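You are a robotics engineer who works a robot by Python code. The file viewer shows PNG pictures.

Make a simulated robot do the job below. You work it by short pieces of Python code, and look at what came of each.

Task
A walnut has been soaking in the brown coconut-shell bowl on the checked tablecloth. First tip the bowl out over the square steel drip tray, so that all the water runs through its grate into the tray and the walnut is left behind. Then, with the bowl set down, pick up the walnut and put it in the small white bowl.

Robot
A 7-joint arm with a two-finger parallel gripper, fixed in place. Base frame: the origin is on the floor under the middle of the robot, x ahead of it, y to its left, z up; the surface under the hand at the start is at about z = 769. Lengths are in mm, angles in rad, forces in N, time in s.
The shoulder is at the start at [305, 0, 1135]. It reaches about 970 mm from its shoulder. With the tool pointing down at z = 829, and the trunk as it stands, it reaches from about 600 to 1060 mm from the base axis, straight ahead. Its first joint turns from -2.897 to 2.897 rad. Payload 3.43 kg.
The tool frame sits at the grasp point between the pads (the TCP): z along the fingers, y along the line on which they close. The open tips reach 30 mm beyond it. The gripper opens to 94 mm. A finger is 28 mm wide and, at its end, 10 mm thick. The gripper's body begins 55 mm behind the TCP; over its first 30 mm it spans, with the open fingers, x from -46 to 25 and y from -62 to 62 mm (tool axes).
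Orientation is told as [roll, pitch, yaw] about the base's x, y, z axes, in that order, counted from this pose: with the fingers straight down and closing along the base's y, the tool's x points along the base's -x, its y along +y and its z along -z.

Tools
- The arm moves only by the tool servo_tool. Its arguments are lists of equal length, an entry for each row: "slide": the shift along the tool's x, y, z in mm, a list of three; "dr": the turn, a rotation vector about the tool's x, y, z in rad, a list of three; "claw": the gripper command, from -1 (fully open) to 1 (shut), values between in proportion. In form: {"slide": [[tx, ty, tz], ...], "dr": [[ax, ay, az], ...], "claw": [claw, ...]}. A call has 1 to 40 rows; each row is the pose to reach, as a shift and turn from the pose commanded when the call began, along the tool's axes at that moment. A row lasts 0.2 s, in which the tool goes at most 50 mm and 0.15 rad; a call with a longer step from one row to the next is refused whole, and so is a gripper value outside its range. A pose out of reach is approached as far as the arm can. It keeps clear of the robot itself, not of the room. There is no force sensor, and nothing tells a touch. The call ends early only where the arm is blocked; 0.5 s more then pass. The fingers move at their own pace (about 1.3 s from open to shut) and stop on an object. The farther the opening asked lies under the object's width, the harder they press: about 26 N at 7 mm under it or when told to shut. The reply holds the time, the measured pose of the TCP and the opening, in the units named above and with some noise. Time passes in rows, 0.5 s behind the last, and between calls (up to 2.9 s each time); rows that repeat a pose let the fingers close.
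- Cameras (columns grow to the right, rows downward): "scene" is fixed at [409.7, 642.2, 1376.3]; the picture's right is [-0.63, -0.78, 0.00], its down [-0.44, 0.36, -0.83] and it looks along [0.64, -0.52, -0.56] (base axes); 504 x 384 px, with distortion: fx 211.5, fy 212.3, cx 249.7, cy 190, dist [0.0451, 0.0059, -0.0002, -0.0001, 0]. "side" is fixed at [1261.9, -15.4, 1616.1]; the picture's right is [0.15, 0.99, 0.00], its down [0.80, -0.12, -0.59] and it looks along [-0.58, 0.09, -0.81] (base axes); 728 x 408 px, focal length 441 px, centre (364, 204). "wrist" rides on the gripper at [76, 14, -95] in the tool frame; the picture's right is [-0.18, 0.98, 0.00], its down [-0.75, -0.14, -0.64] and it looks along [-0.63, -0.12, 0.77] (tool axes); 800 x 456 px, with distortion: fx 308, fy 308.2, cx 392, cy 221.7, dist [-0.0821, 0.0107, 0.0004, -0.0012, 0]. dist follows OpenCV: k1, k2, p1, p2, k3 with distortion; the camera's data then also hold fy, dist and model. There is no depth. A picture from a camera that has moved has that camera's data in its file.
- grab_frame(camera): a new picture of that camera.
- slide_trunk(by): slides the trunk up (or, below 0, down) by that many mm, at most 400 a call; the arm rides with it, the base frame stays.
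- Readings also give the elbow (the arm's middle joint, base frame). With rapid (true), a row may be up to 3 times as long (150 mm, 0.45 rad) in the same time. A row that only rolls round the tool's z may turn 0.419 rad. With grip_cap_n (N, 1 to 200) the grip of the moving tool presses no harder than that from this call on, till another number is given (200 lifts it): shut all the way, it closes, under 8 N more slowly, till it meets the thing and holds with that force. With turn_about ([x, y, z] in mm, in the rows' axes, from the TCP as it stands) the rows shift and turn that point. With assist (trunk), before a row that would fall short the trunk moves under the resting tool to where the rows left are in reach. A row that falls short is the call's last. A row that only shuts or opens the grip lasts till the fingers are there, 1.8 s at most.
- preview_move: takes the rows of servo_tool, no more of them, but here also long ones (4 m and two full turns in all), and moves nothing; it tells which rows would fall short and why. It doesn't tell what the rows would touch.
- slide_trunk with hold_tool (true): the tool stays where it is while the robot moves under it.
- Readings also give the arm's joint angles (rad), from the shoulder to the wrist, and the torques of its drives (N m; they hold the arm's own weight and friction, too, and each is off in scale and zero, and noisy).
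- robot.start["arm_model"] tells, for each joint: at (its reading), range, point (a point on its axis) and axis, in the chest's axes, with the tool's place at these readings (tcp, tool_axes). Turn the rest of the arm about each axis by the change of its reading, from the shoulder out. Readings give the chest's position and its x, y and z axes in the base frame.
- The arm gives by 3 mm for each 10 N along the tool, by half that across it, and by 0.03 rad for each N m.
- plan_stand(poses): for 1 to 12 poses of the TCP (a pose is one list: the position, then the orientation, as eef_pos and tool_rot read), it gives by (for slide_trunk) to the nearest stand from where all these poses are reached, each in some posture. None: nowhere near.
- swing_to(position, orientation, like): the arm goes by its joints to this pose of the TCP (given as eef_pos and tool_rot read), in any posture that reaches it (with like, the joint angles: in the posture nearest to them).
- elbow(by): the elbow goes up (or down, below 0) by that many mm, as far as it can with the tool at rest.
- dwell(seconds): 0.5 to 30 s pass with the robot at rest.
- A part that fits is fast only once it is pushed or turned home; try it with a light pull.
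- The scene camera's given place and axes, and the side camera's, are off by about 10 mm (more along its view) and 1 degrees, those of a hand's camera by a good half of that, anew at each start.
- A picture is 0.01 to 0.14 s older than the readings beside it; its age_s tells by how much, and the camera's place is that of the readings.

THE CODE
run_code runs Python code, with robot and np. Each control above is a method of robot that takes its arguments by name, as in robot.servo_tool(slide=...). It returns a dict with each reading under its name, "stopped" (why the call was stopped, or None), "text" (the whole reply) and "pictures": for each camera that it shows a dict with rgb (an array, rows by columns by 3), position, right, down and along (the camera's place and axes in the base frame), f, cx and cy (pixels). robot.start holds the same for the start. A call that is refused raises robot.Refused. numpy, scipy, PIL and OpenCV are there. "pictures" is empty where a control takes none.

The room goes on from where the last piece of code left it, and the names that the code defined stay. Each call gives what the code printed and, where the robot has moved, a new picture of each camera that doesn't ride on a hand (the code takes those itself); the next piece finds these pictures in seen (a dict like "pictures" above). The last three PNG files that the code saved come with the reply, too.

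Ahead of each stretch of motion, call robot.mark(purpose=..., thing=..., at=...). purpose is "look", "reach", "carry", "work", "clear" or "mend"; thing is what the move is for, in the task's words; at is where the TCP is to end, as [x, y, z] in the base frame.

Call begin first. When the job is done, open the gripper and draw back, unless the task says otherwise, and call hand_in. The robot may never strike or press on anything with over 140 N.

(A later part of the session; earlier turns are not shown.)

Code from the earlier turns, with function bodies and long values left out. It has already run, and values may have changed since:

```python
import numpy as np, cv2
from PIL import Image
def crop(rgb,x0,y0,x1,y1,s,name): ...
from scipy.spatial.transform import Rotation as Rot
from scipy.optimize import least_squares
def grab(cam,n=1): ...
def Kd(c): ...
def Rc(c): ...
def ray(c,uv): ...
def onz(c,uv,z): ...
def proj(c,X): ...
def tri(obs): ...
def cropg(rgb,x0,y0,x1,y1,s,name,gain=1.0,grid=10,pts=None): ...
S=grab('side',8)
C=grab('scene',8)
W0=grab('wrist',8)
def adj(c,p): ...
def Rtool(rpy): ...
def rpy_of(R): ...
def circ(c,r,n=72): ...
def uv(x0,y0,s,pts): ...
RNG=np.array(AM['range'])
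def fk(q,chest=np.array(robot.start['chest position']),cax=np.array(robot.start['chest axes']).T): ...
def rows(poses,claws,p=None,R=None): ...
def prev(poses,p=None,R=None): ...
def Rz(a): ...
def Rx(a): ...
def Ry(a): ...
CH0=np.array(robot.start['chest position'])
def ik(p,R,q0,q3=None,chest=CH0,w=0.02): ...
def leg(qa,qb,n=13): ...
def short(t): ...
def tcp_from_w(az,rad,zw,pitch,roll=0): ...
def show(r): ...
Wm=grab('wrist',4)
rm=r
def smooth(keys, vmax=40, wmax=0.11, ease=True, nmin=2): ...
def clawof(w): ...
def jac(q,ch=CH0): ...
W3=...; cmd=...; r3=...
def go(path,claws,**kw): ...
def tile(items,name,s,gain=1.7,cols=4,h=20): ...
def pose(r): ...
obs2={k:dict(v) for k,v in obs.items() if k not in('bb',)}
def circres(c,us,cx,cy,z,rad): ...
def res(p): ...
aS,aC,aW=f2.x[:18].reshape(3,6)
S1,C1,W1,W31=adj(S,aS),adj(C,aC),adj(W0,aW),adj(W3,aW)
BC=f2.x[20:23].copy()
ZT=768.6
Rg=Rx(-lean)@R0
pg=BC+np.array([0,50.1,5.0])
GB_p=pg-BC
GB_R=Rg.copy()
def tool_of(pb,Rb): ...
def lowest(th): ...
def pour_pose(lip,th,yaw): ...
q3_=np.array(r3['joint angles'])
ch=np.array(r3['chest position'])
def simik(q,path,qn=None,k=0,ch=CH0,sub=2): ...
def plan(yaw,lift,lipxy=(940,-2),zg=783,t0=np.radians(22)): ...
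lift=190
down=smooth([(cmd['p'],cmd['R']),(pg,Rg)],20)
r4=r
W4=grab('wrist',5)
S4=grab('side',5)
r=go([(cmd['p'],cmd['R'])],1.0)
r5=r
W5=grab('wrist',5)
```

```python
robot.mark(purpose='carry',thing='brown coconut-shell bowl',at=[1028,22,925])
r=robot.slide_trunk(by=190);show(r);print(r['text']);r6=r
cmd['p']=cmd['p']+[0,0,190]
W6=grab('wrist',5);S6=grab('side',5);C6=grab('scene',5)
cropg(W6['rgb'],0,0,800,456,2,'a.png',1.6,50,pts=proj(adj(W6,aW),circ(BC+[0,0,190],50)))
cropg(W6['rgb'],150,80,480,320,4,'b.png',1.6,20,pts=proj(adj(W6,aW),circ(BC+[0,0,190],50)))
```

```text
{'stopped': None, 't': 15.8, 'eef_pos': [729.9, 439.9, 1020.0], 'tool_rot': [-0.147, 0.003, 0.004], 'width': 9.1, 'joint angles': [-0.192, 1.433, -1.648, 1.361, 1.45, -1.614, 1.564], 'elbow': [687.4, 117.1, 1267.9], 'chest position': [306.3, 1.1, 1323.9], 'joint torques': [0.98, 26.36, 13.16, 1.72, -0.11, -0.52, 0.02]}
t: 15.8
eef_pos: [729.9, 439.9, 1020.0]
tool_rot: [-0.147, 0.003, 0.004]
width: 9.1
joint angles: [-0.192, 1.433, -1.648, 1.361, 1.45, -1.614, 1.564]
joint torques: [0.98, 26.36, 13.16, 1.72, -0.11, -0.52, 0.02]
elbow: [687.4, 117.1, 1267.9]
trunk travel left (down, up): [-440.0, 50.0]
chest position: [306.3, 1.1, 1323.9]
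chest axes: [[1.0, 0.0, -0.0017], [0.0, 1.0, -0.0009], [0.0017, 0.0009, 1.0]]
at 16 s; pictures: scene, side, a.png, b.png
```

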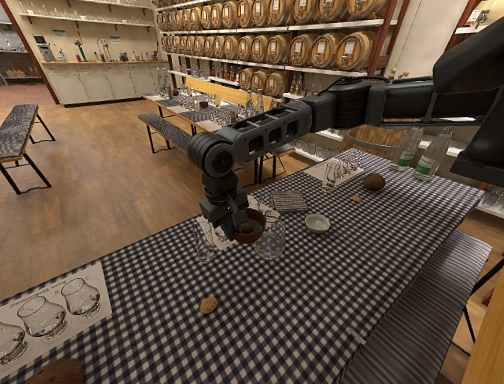

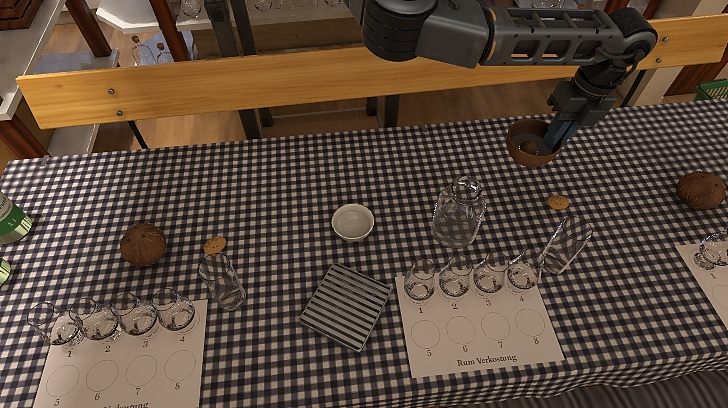

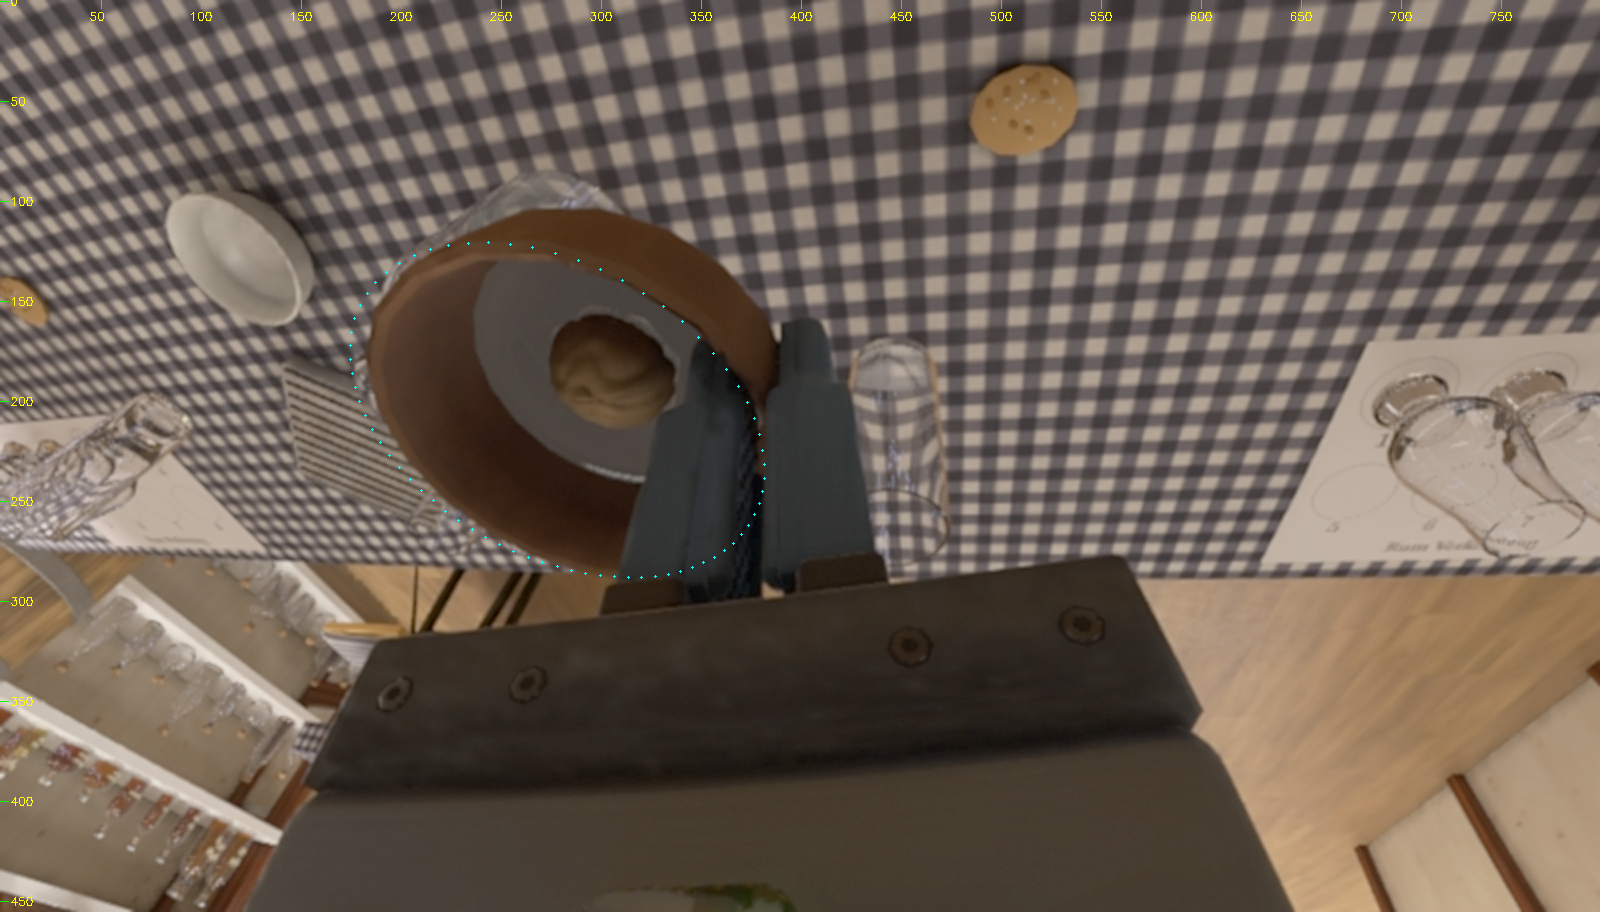

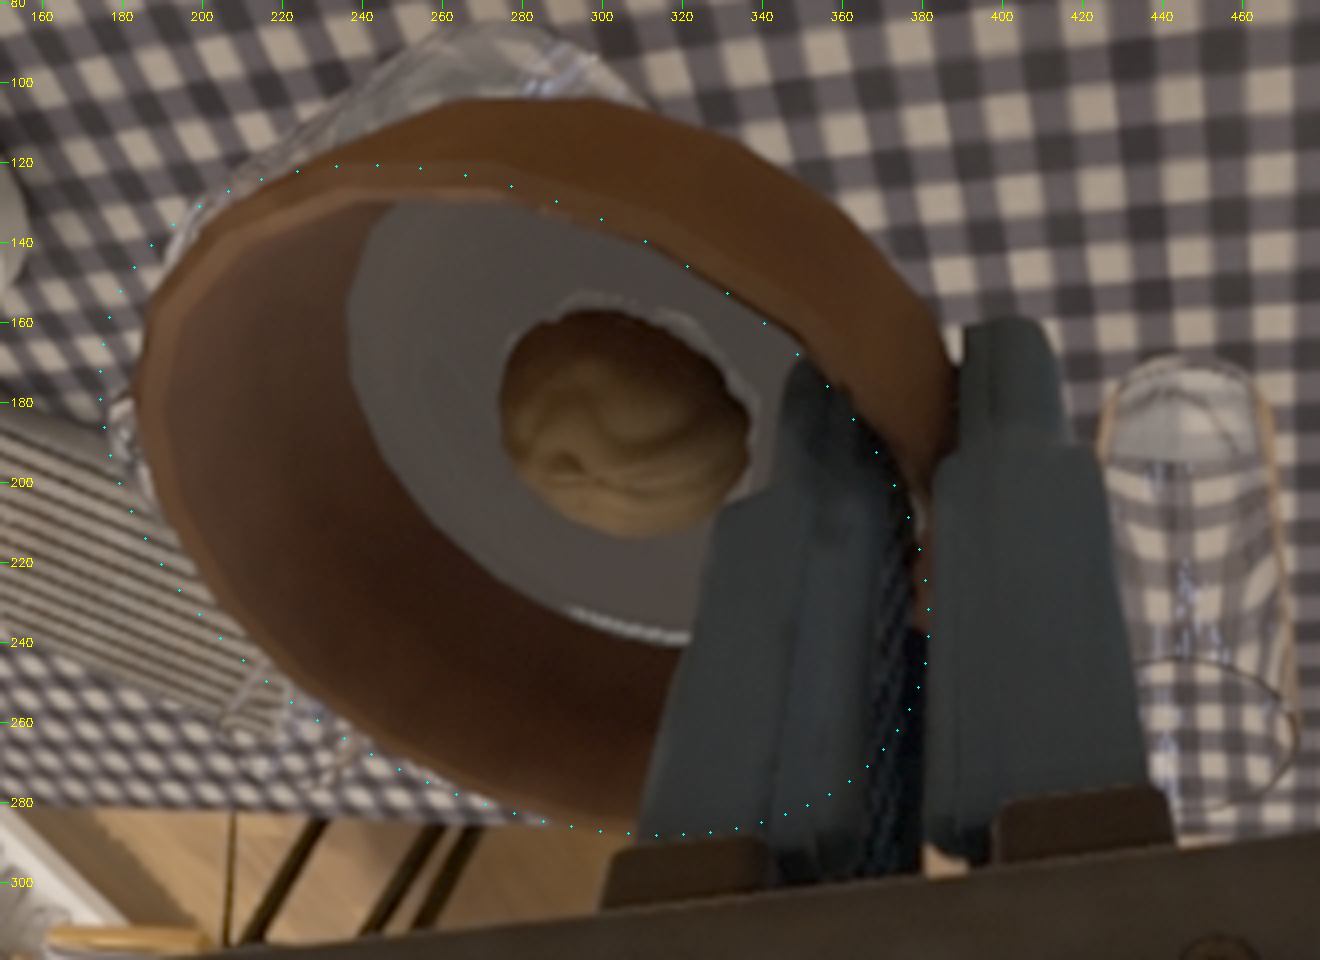

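```python
ms=[(W0,robot.start),(Wm,rm),(W3,r3),(W4,r4),(W5,r5),(W6,r6)]
cp=np.array([pose(r_)[1].T@(w_['position']-pose(r_)[0]) for w_,r_ in ms]);cR=Rot.from_matrix([pose(r_)[1].T@Rc(w_) for w_,r_ in ms])
print(cp.round(1),(cR*cR.mean().inv()).as_rotvec().round(4))
WT=dict(W6);WT['position']=cp.mean(0);WT['right'],WT['down'],WT['along']=cR.mean().as_matrix().T;WT=adj(WT,aW)
rim6=uv(150,80,4,[(152,345),(215,250),(340,180),(490,183),(660,245),(810,335),(150,440),(195,560),(290,680),(420,770),(570,820),(925,520)])
def fitrim(us,p_init,R_init,wprior=1.):
    def mk(x): return p_init+x[:3],R_init@Rot.from_rotvec([x[3],x[4],0]).as_matrix()
    def rs(x):
        p,R=mk(x);P=proj(WT,circ([0,0,0],50,1440)@R.T+p)
        return np.r_[[np.linalg.norm(P-u,axis=1).min()/1. for u in us],x[:3]/3*wprior,x[3:]/.06*wprior]
    o=least_squares(rs,np.zeros(5),diff_step=None,x_scale=[1,1,1,.02,.02],method='trf',jac='3-point');return (*mk(o.x),o)
def fitrim(us,p_init,R_init,wprior=1.):
    def mk(x): return p_init+x[:3],R_init@Rot.from_rotvec([x[3],x[4],0]).as_matrix()
    V=np.array([ray(WT,u) for u in us]);o_=WT['position']
    def rs(x):
        p,R=mk(x);n=R[:,2];t=((p-o_)@n)/(V@n);X=o_+V*t[:,None]
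        return np.r_[(np.linalg.norm(X-p,axis=1)-50)/.5,x[:3]/2*wprior,x[3:]/.06*wprior]
    o=least_squares(rs,np.zeros(5),x_scale=[1,1,1,.02,.02]);return (*mk(o.x),o)
pb_t,Rb_t,o=fitrim(rim6,-GB_R.T@GB_p,GB_R.T)
print(o.x.round(3),o.fun.round(1))
GB_R=Rb_t.T;GB_p=-GB_R@pb_t;print(GB_p,rpy_of(GB_R))
print('bowl now',cmd['p']+cmd['R']@pb_t,(cmd['R']@Rb_t)[:,2])
print('carafe mouth',tri([(S1,uv(420,160,7,[(326,196)])[0]),(C1,uv(185,180,8,[(688,290)])[0])]))
print('glass 1',tri([(S1,uv(280,150,4,[(575,477)])[0]),(W1,uv(490,20,4,[(674,751)])[0])]))
cropg(W6['rgb'],120,160,250,290,9,'a.png',1.6,10)
cropg(C['rgb'],262,180,318,222,20,'b.png',1.6,5)
cropg(W0['rgb'],505,125,605,215,12,'c.png',1.6,5)
```

```text
[[ 77.5  14.  -95.8]
 [ 77.   13.4 -96.6]
 [ 76.9  13.1 -95.4]
 [ 76.3  13.8 -95.7]
 [ 76.3  14.4 -97.3]
 [ 74.4  14.8 -96.1]] [[-0.0007  0.0002  0.0012]
 [-0.0003  0.0008 -0.0002]
 [ 0.0018 -0.001   0.0005]
 [-0.0016 -0.0004 -0.0007]
 [ 0.001   0.0004 -0.0016]
 [-0.0002  0.      0.0008]]
[-2.639 -0.162  3.049 -0.015 -0.026] [ 0.1 -0.9  0.9 -0.  -1.4  1.4 -0.4 -0.8  0.6  0.9 -1.1 -0.9 -1.3 -0.1  1.5 -0.2 -0.4]
[-2.41604137 50.58633217  8.80972482] [-0.13351595  0.02649799  0.00019659]
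bowl now [ 733.62344326  389.04277857 1013.034029  ] [-0.02649488  0.01483128  0.99953892]
carafe mouth (array([770.7451288 , 260.66419576, 929.70484707]), [array([0.2, 0.1]), array([ 0.2, -0. ])])
glass 1 (array([911.60772695, 145.22849148, 881.57504642]), [array([ 0., -0.]), array([-0.,  0.])])
at 16 s; pictures: a.png, b.png, c.png
```

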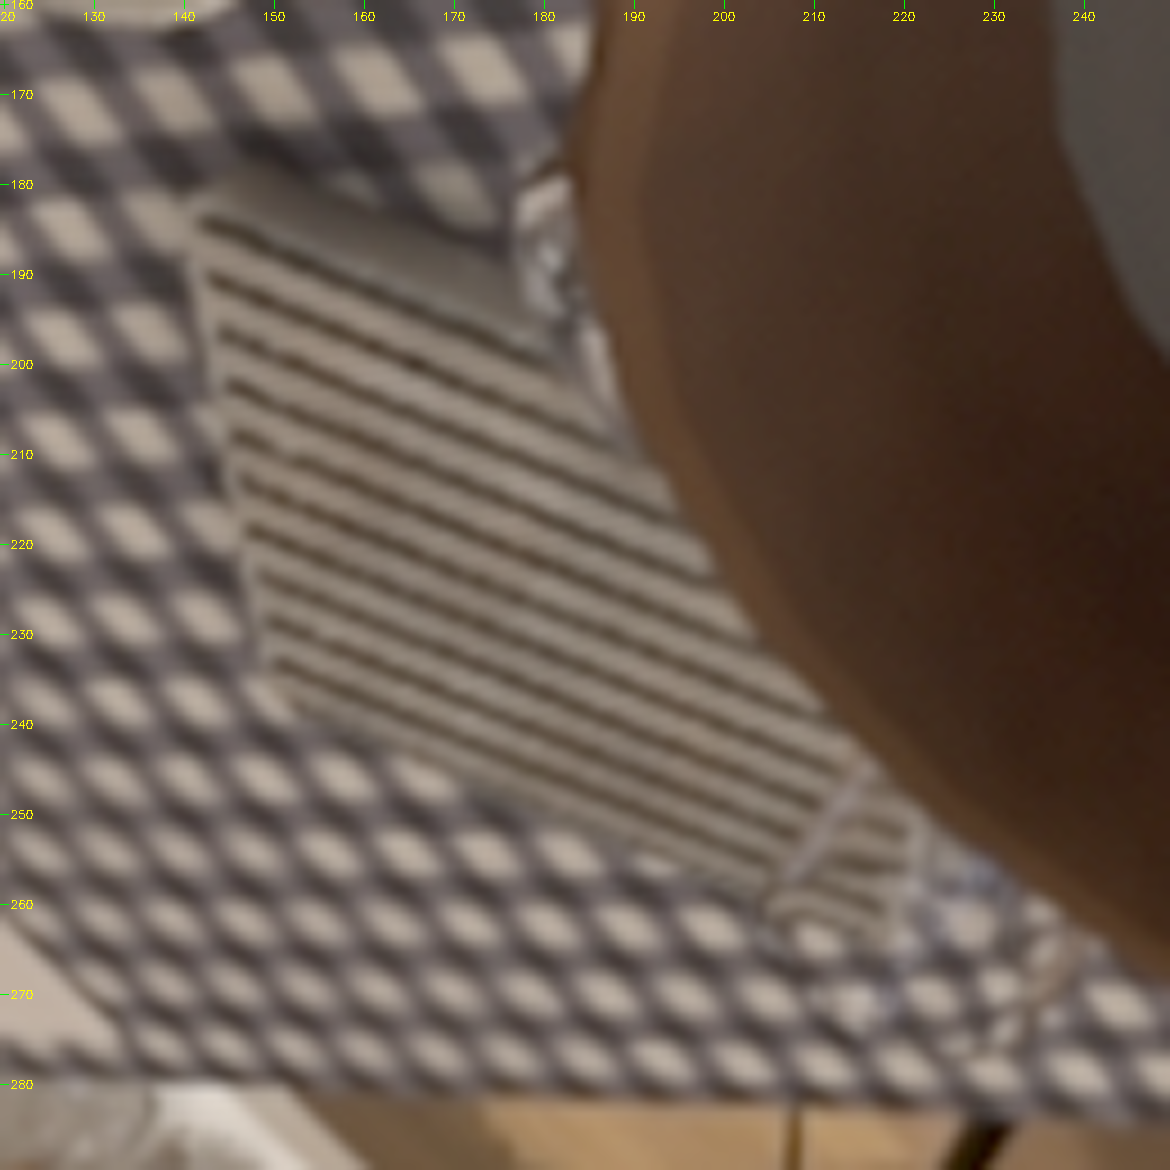

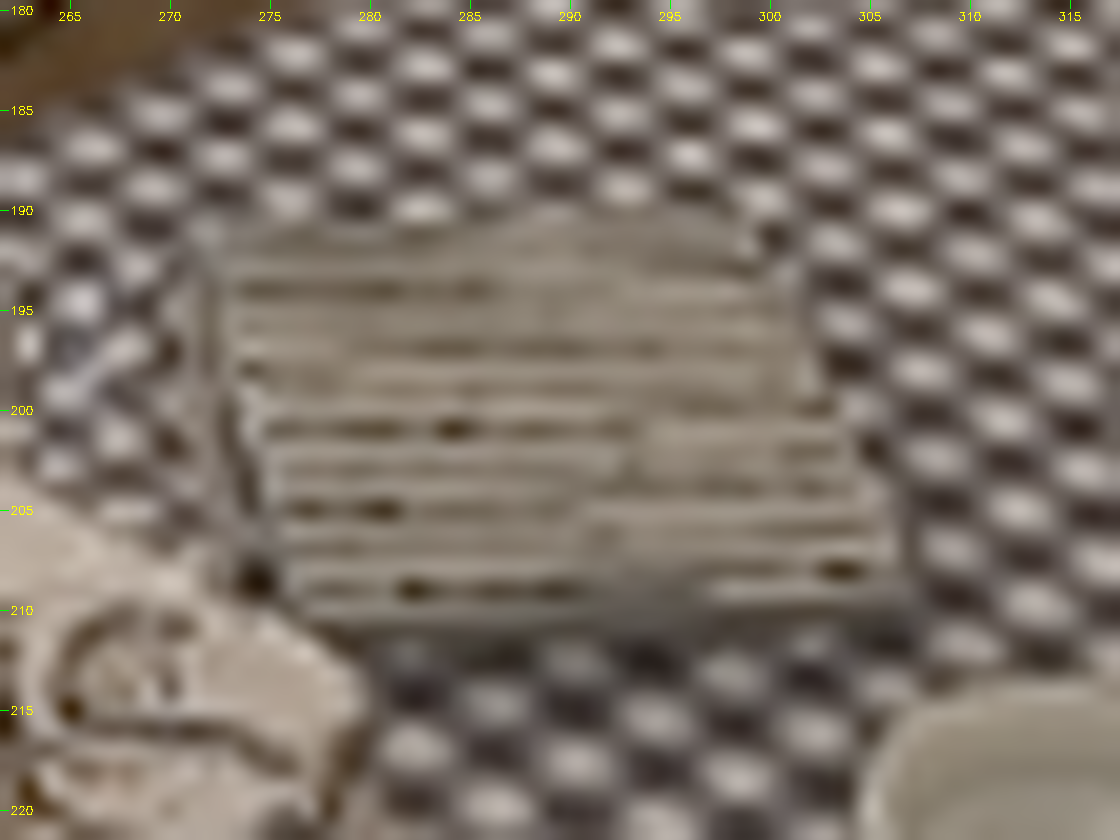

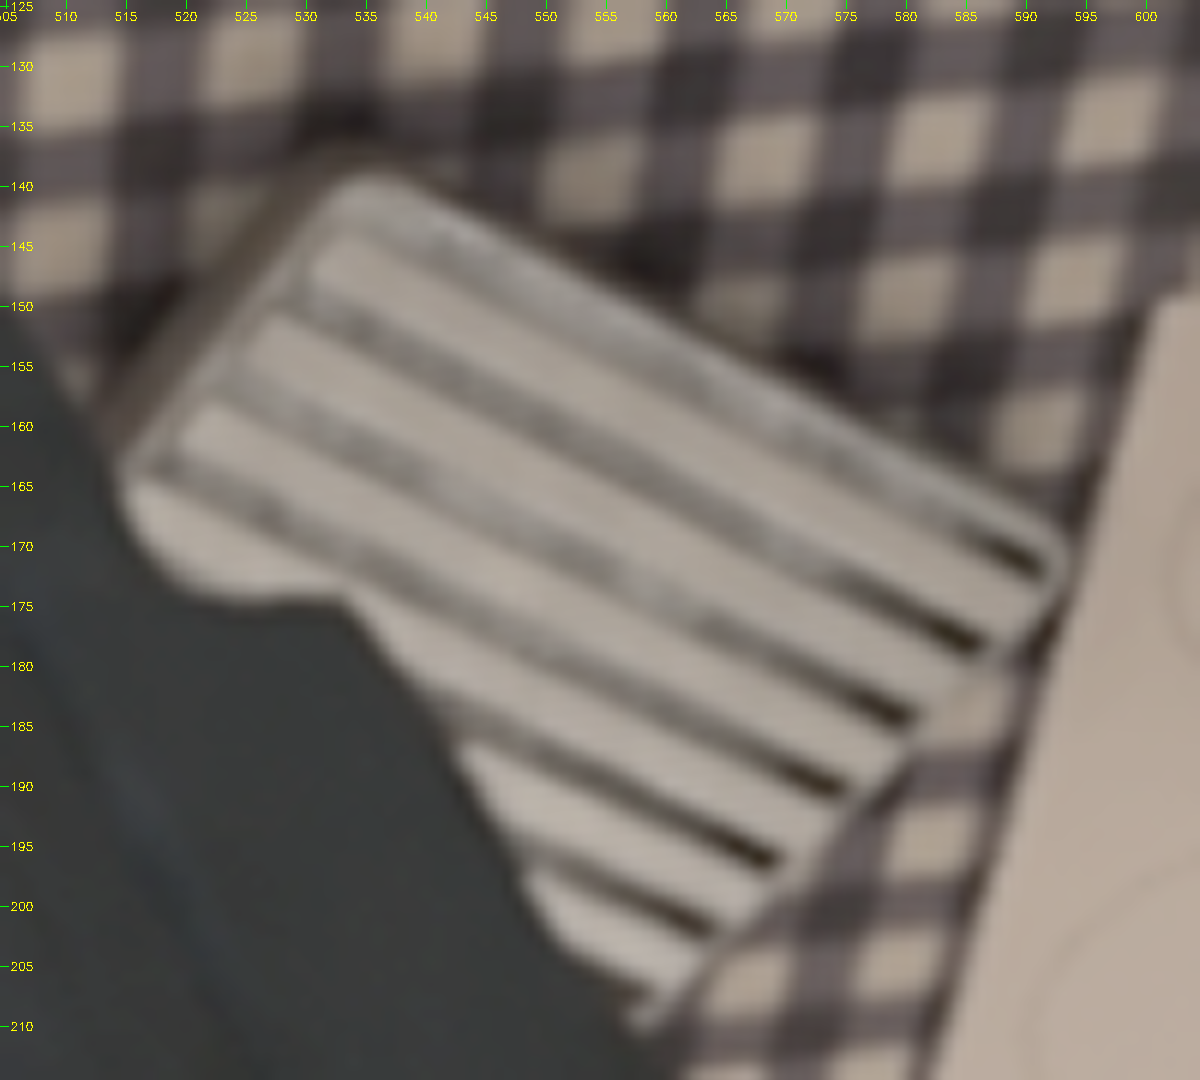

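```python
yaw=np.radians(-75);lipxy=(943,5);zg=783;t0=np.radians(20)
pb0=cmd['p']+cmd['R']@pb_t
k=[(cmd['p'],cmd['R']),tool_of(np.array([785,255,1020.]),Rz(yaw*.25)),tool_of(np.array([880,95,985.]),Rz(yaw*.72)@Rx(t0*.25)),pour_pose([*lipxy,zg+lowest(t0)+22],t0,yaw)]
carry=smooth(k,28,.085)
po=[pour_pose([*lipxy,zg+lowest(t)+np.interp(t,[t0,.6,1.4],[22,8,3])],t,yaw) for t in np.linspace(t0+.1,np.radians(103),16)]
print(len(carry),short(prev(carry+po)))
for p,R in carry: print((p+R@pb_t).round(),np.degrees(np.arccos((R@Rb_t)[2,2])).round(1),p.round())
q6_=np.array(r6['joint angles']);ch2=np.array(r6['chest position'])
for kk in (0,.05):
    o=simik(q6_,carry+po,RNG.mean(1),kk,ch2)
    for i in [8,16,len(carry)-1,-12,-8,-4,-3,-2,-1]:
        a,b_,pts=fk(o[i],ch2);print('  ',o[i].round(2),'tcp',a.round(),'elb',pts[3].round(),'wr',pts[5].round())
```

```text
22 OK
[ 737.  381. 1014.] 1.6 [ 735.  431. 1022.]
[ 743.  364. 1015.] 1.4 [ 743.  415. 1023.]
[ 752.  339. 1016.] 1.1 [ 755.  390. 1025.]
[ 761.  315. 1018.] 0.7 [ 767.  365. 1026.]
[ 770.  291. 1019.] 0.4 [ 780.  341. 1028.]
[ 780.  267. 1020.] 0.1 [ 792.  316. 1028.]
[ 790.  244. 1020.] 0.1 [ 806.  292. 1029.]
[ 800.  221. 1020.] 0.4 [ 819.  268. 1029.]
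[ 810.  199. 1019.] 0.6 [ 833.  244. 1028.]
[ 822.  177. 1017.] 0.9 [ 848.  220. 1026.]
[ 833.  157. 1013.] 1.4 [ 863.  197. 1023.]
[ 846.  137. 1007.] 2.0 [ 879.  175. 1018.]
[ 859.  119. 1000.] 3.0 [ 895.  154. 1011.]
[874. 101. 990.] 4.4 [ 912.  134. 1002.]
[889.  86. 977.] 6.1 [929. 115. 991.]
[905.  72. 962.] 8.2 [946.  98. 978.]
[922.  59. 945.] 10.4 [964.  83. 962.]
[939.  48. 926.] 12.9 [981.  69. 946.]
[956.  37. 907.] 15.3 [998.  56. 929.]
[973.  27. 887.] 17.7 [1015.   44.  911.]
[984.  21. 874.] 19.3 [1026.   35.  899.]
[990.  18. 867.] 20.0 [1032.   31.  893.]
   [ 0.25  1.42 -1.63  1.48  1.48 -1.61  1.75] tcp [ 833.  244. 1028.] elb [ 700.  -61. 1263.] wr [ 852.  263. 1231.]
   [ 0.46  1.33 -1.63  1.18  1.37 -1.38  1.84] tcp [964.  83. 962.] elb [ 672. -136. 1225.] wr [ 956.   75. 1167.]
   [ 0.4   1.23 -1.59  0.85  1.3  -1.11  1.79] tcp [1032.   31.  893.] elb [ 668. -111. 1188.] wr [ 991.   15. 1093.]
   [ 0.74  1.1  -1.7   1.37  0.77 -0.76  2.18] tcp [1004.   24.  891.] elb [ 595. -211. 1139.] wr [ 882.  -14. 1051.]
   [ 0.97  0.85 -1.68  1.54  0.24 -0.55  2.3 ] tcp [973.  16. 891.] elb [ 505. -225. 1056.] wr [804. -35. 996.]
   [ 1.22  0.51 -1.63  1.55 -0.14 -0.17  2.24] tcp [938.   6. 888.] elb [ 409. -170.  973.] wr [745. -51. 924.]
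   [ 1.28  0.43 -1.61  1.53 -0.2  -0.04  2.2 ] tcp [929.   4. 888.] elb [ 391. -148.  959.] wr [733. -54. 905.]
   [ 1.32  0.36 -1.59  1.5  -0.24  0.09  2.16] tcp [920.   1. 886.] elb [ 377. -126.  948.] wr [724. -57. 885.]
   [ 1.35  0.29 -1.55  1.45 -0.26  0.24  2.12] tcp [912.  -1. 883.] elb [ 368. -105.  940.] wr [716. -59. 864.]
   [ 0.22  1.14 -1.28  1.48  1.16 -1.92  1.67] tcp [ 833.  244. 1028.] elb [ 675.  -44. 1169.] wr [ 852.  263. 1231.]
   [ 0.32  0.94 -0.9   1.18  0.73 -1.77  1.62] tcp [964.  83. 962.] elb [ 637.  -78. 1108.] wr [ 956.   75. 1167.]
   [ 0.22  0.91 -0.63  0.85  0.52 -1.43  1.54] tcp [1032.   31.  893.] elb [ 638.  -51. 1102.] wr [ 991.   15. 1093.]
   [ 0.31  0.52 -0.44  1.37  0.33 -1.17  1.42] tcp [1004.   24.  891.] elb [529. -54. 993.] wr [ 882.  -14. 1051.]
   [ 0.31  0.28 -0.3   1.55  0.43 -0.83  1.2 ] tcp [973.  16. 891.] elb [448. -33. 948.] wr [804. -35. 996.]
   [ 0.35  0.12 -0.26  1.55  0.98 -0.46  0.61] tcp [938.   6. 888.] elb [387. -18. 929.] wr [745. -51. 924.]
   [ 0.36  0.09 -0.25  1.53  1.27 -0.41  0.32] tcp [929.   4. 888.] elb [377. -16. 927.] wr [733. -54. 905.]
   [ 0.35  0.07 -0.23  1.5   1.61 -0.41 -0.02] tcp [920.   1. 886.] elb [369. -13. 926.] wr [724. -57. 885.]
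   [ 0.32  0.06 -0.19  1.45  1.93 -0.45 -0.35] tcp [912.  -1. 883.] elb [365. -12. 925.] wr [716. -59. 864.]
at 16 s; pictures: scene, side
```

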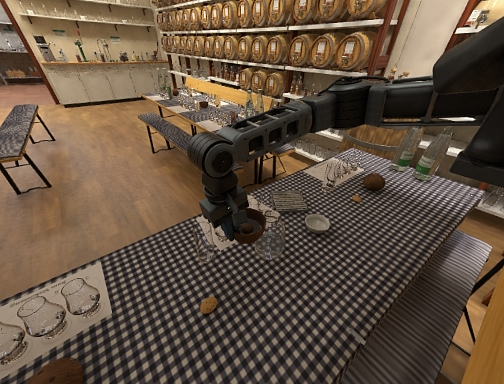

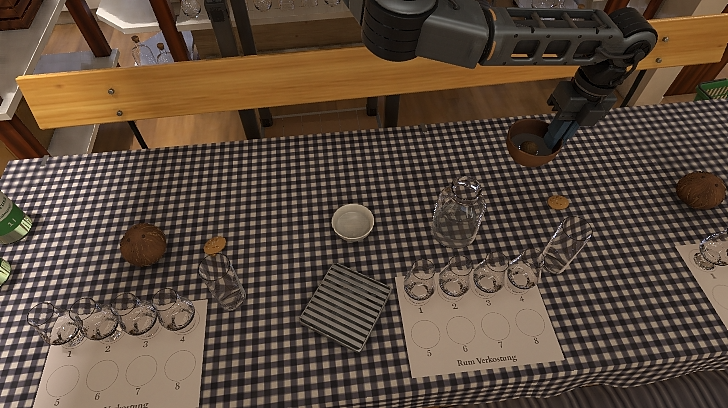

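```python
robot.mark(purpose='carry',thing='brown coconut-shell bowl',at=carry[-1][0].round().tolist())
r=go(carry,1.0);r7=r
W7=grab('wrist',8);S7=grab('side',5);C7=grab('scene',5)
Q=np.array([onz(S1,obs2[k]['S'],783) for k in ('tA','tB','tC','tD')])
cropg(W7['rgb'],0,0,800,456,2,'a.png',1.6,50,pts=proj(adj(W7,aW),Q))
cropg(S7['rgb'],270,220,470,400,6,'b.png',1.6,10)
```

```text
{'stopped': None, 't': 21.3, 'eef_pos': [1033.0, 30.8, 892.1], 'tool_rot': [0.212, 0.023, -1.294], 'width': 9.0, 'joint angles': [0.407, 1.215, -1.569, 0.862, 1.271, -1.131, 1.792], 'elbow': [665.5, -115.1, 1187.8], 'chest position': [306.5, 0.5, 1325.0], 'joint torques': [1.01, 29.3, 10.75, 2.54, -0.3, 0.03, 0.08]}
err [ 0.9 -0.6 -0.5] [-0.003  0.003  0.006]
at 28 s; pictures: scene, side, a.png, b.png
```

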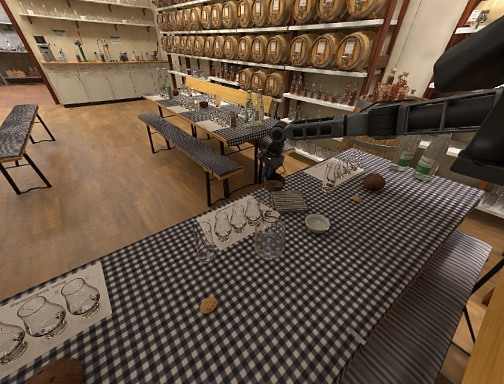

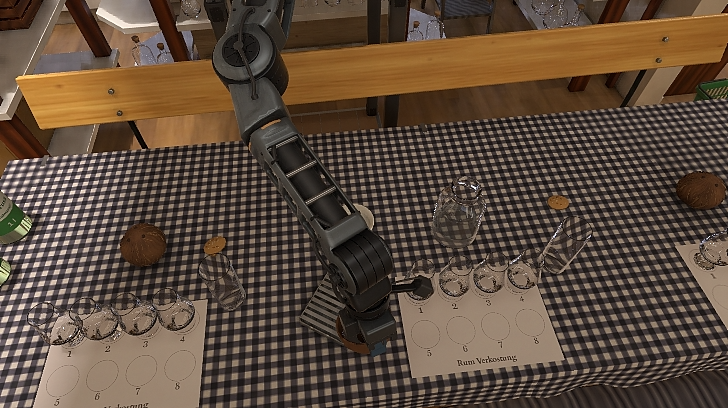

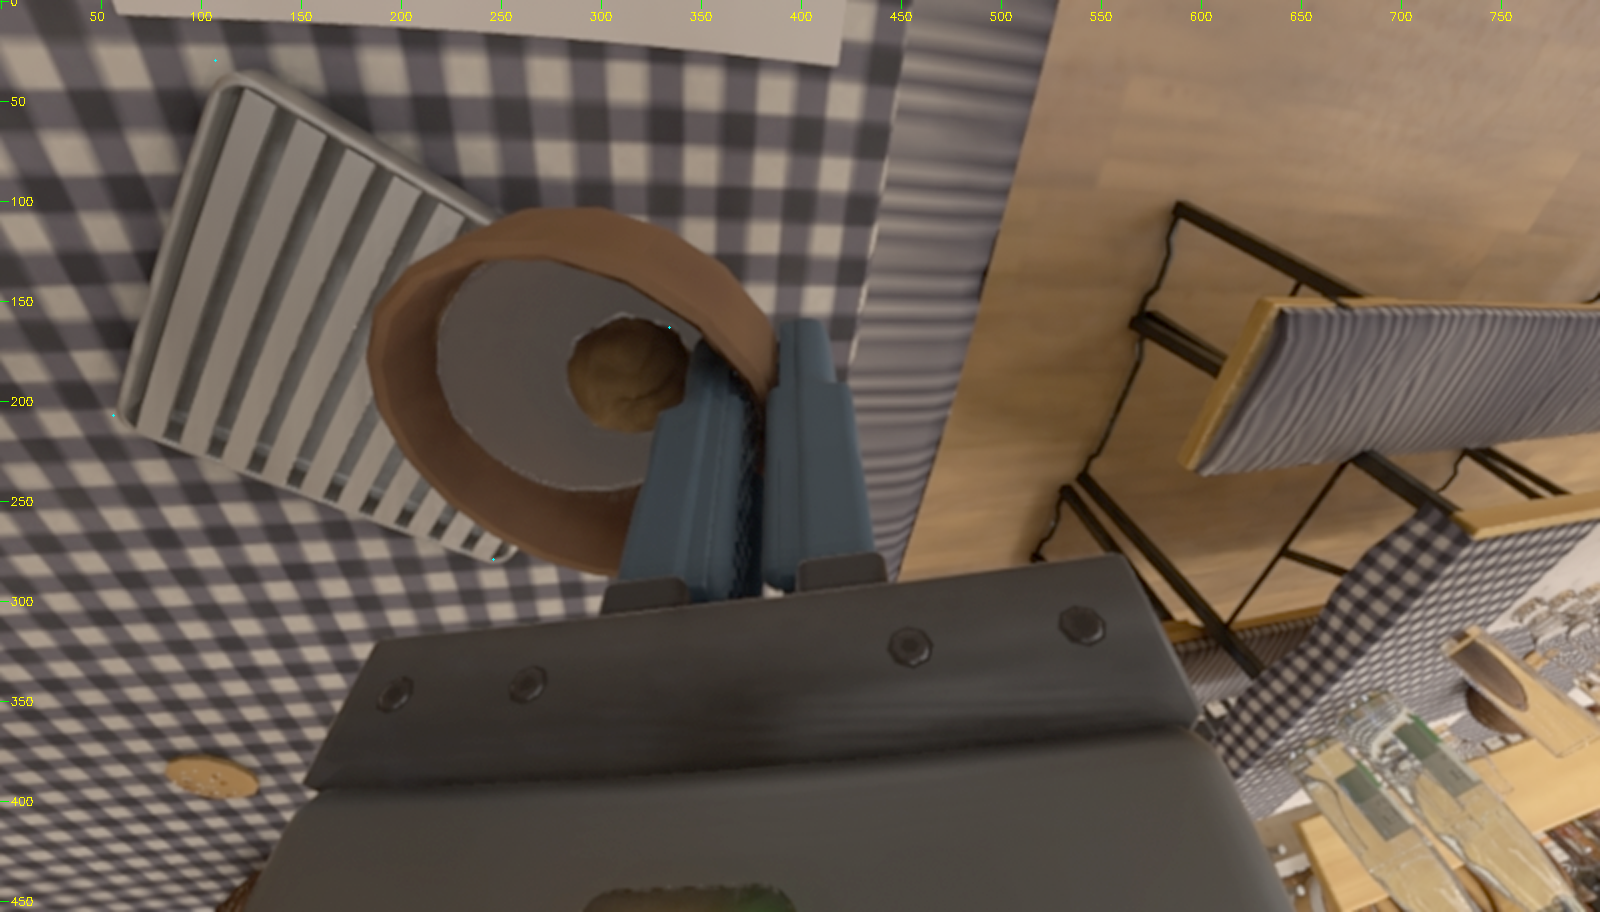

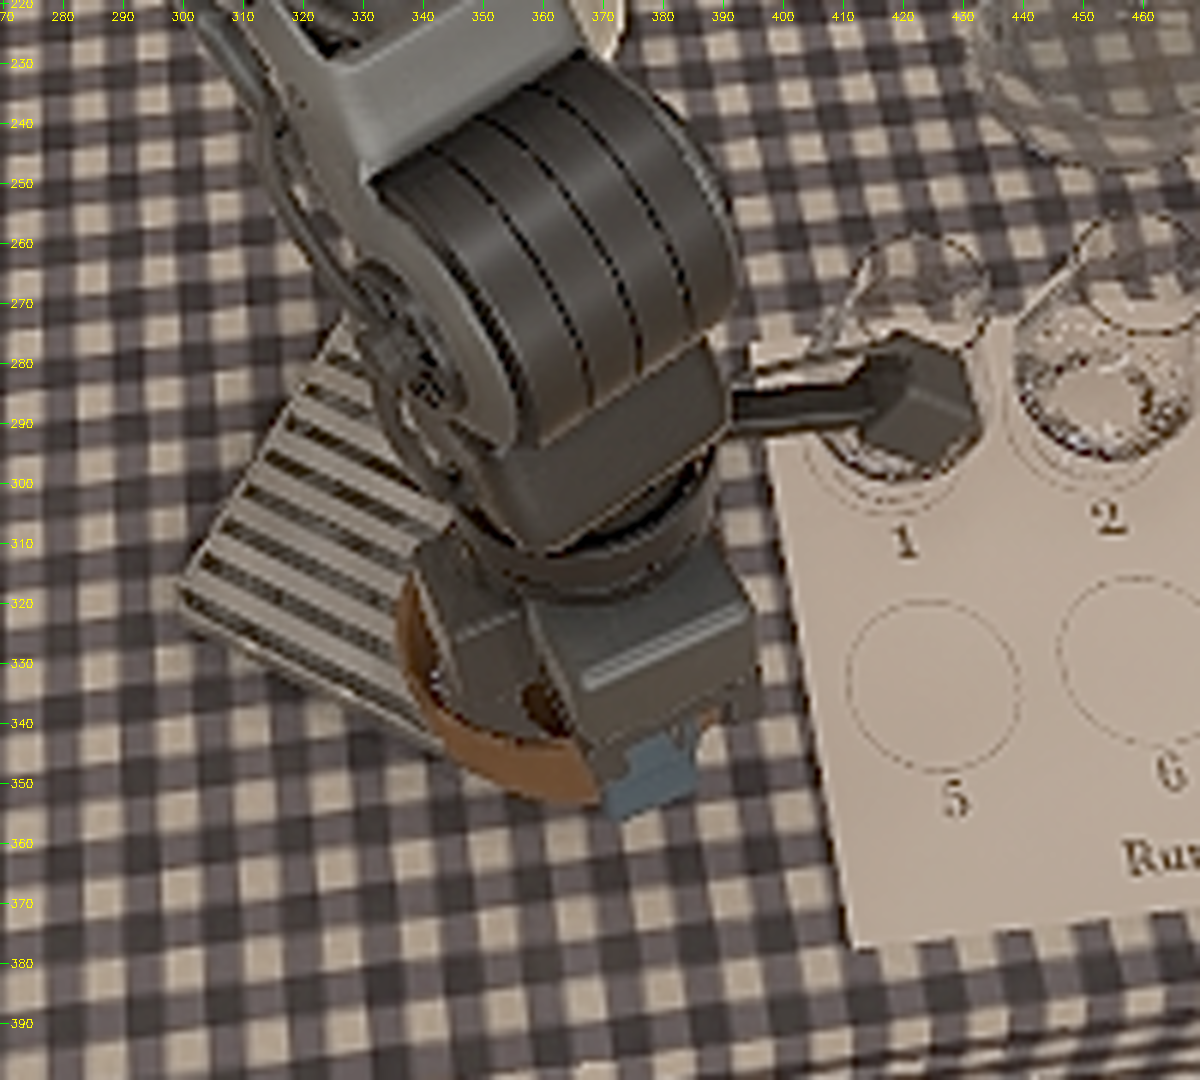

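```python
cropg(W7['rgb'],85,25,215,135,10,'a.png',1.3,10)
cropg(W7['rgb'],50,180,270,290,7,'b.png',1.3,10)
cropg(S['rgb'],292,254,400,360,11,'c.png',1.3,5)
```

```text
at 28 s; pictures: a.png, b.png, c.png
```

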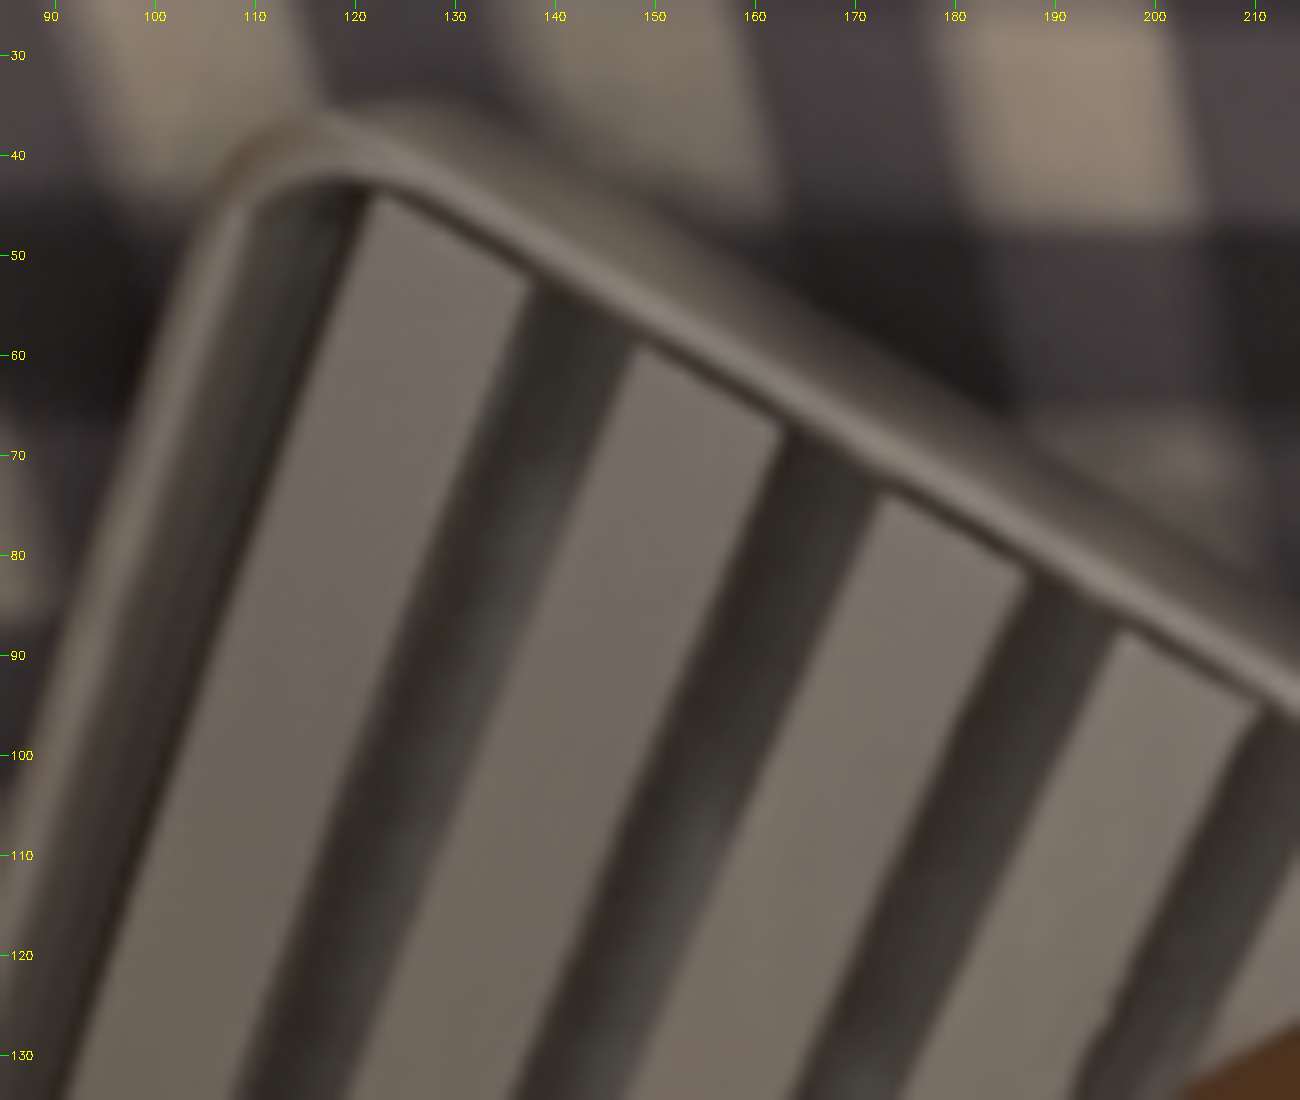

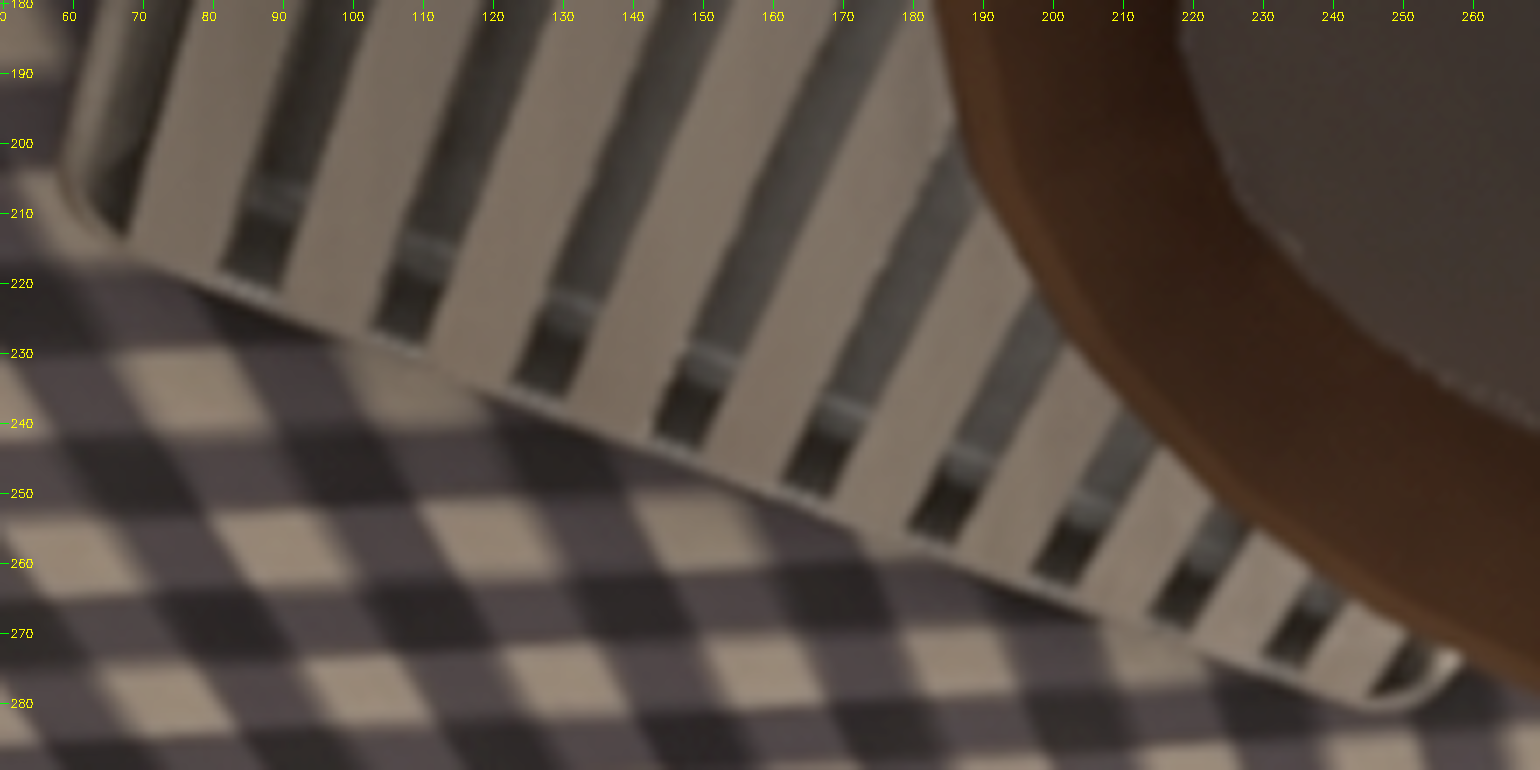

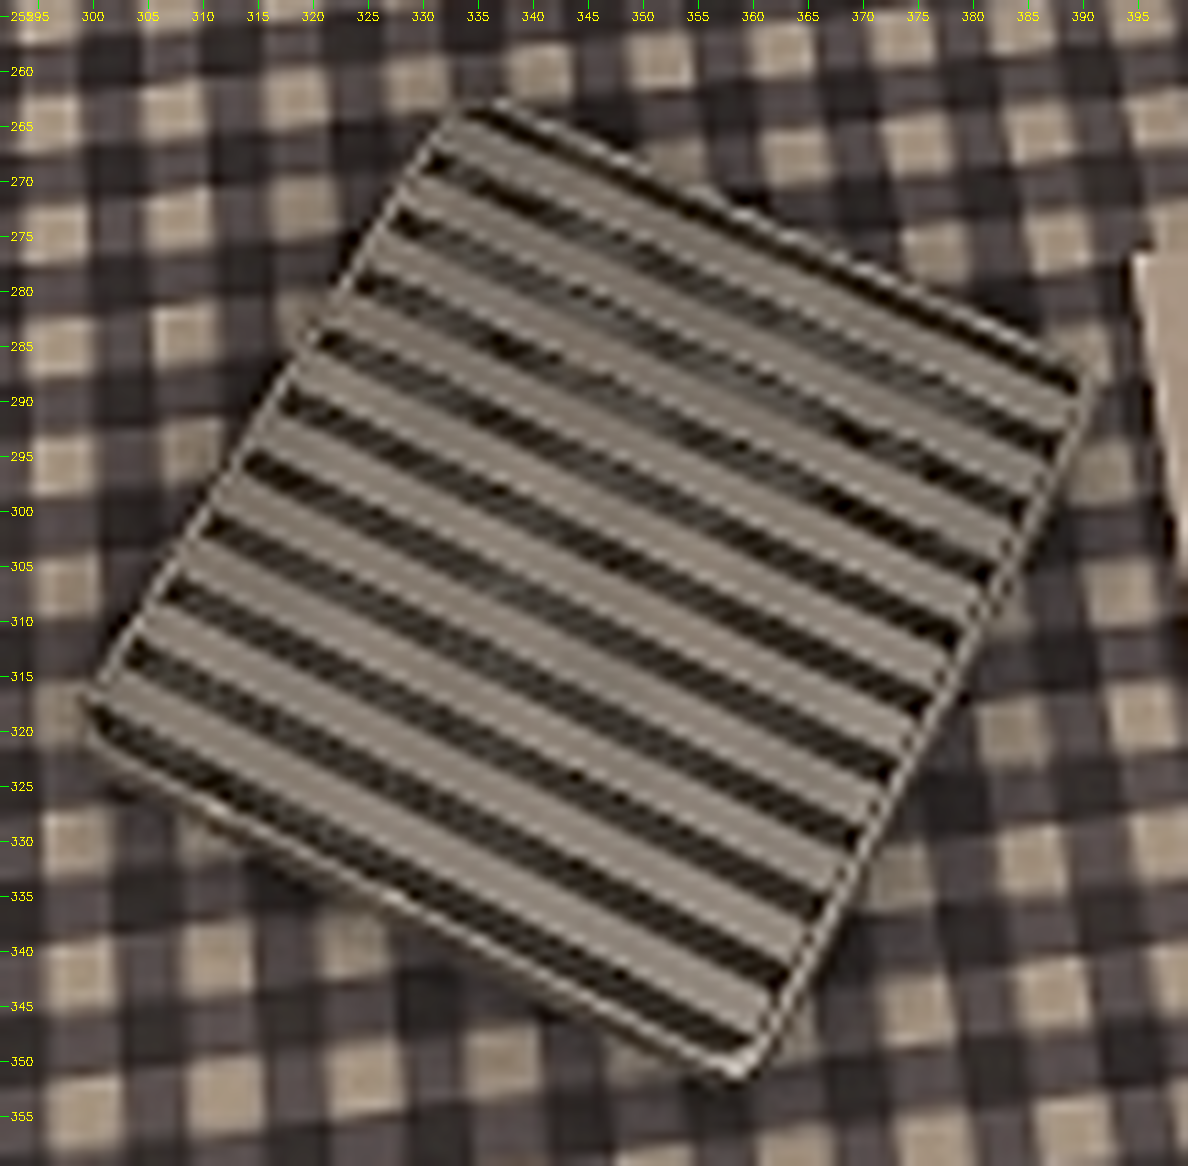

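```python
from scipy import ndimage as ndi
def rect(c,x0,x1,y0,y1,z,res=1.):
    xs=np.arange(x0,x1,res);ys=np.arange(y0,y1,res);X,Y=np.meshgrid(xs,ys,indexing='ij')
    Pw=np.c_[X.ravel(),Y.ravel(),np.full(X.size,z)];Yc=(Pw-c['position'])@Rc(c)
    n=Yc[:,:2]/Yc[:,2:];r2=(n**2).sum(1);K,d=Kd(c)
    rad=1+d[0]*r2+d[1]*r2**2
    u=n[:,0]*rad+2*d[2]*n[:,0]*n[:,1]+d[3]*(r2+2*n[:,0]**2);v=n[:,1]*rad+d[2]*(r2+2*n[:,1]**2)+2*d[3]*n[:,0]*n[:,1]
    u=(u*K[0,0]+K[0,2]);v=(v*K[1,1]+K[1,2]);bad=(Yc[:,2]<10)|(r2>3.5);u[bad]=-10
    return cv2.remap(c['rgb'],u.reshape(X.shape).astype(np.float32),v.reshape(X.shape).astype(np.float32),cv2.INTER_CUBIC,borderValue=0)
ims=[rect(c,600,1110,-300,250,ZT) for c in (S1,W1,adj(W6,aW),adj(W7,aW))]
im=np.vstack([np.hstack(ims[:2]),np.hstack(ims[2:])]);Image.fromarray((255*(im/255.)**(1/1.5)).astype(np.uint8)).save('a.png')
g=rect(S1,470,680,-500,800,ZT).mean(2);g-=ndi.gaussian_filter(g,30)
Fq=np.abs(np.fft.fft2(g*np.outer(np.hanning(g.shape[0]),np.hanning(g.shape[1])),(4096,8192)));fx=np.fft.fftfreq(4096);fy=np.fft.fftfreq(8192)
for m in ((np.abs(fx)[:,None]<.01)&(fy[None]>.02),(np.abs(fy)[None]<.01)&(fx[:,None]>.02)):
    i,j=np.unravel_index(np.argmax(Fq*m),Fq.shape);print(fx[i],fy[j],1/np.hypot(fx[i],fy[j]))
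```

```text
0.001220703125 0.041015625 24.370161579076147
0.041015625 -0.001220703125 24.370161579076147
at 28 s; pictures: a.png
```

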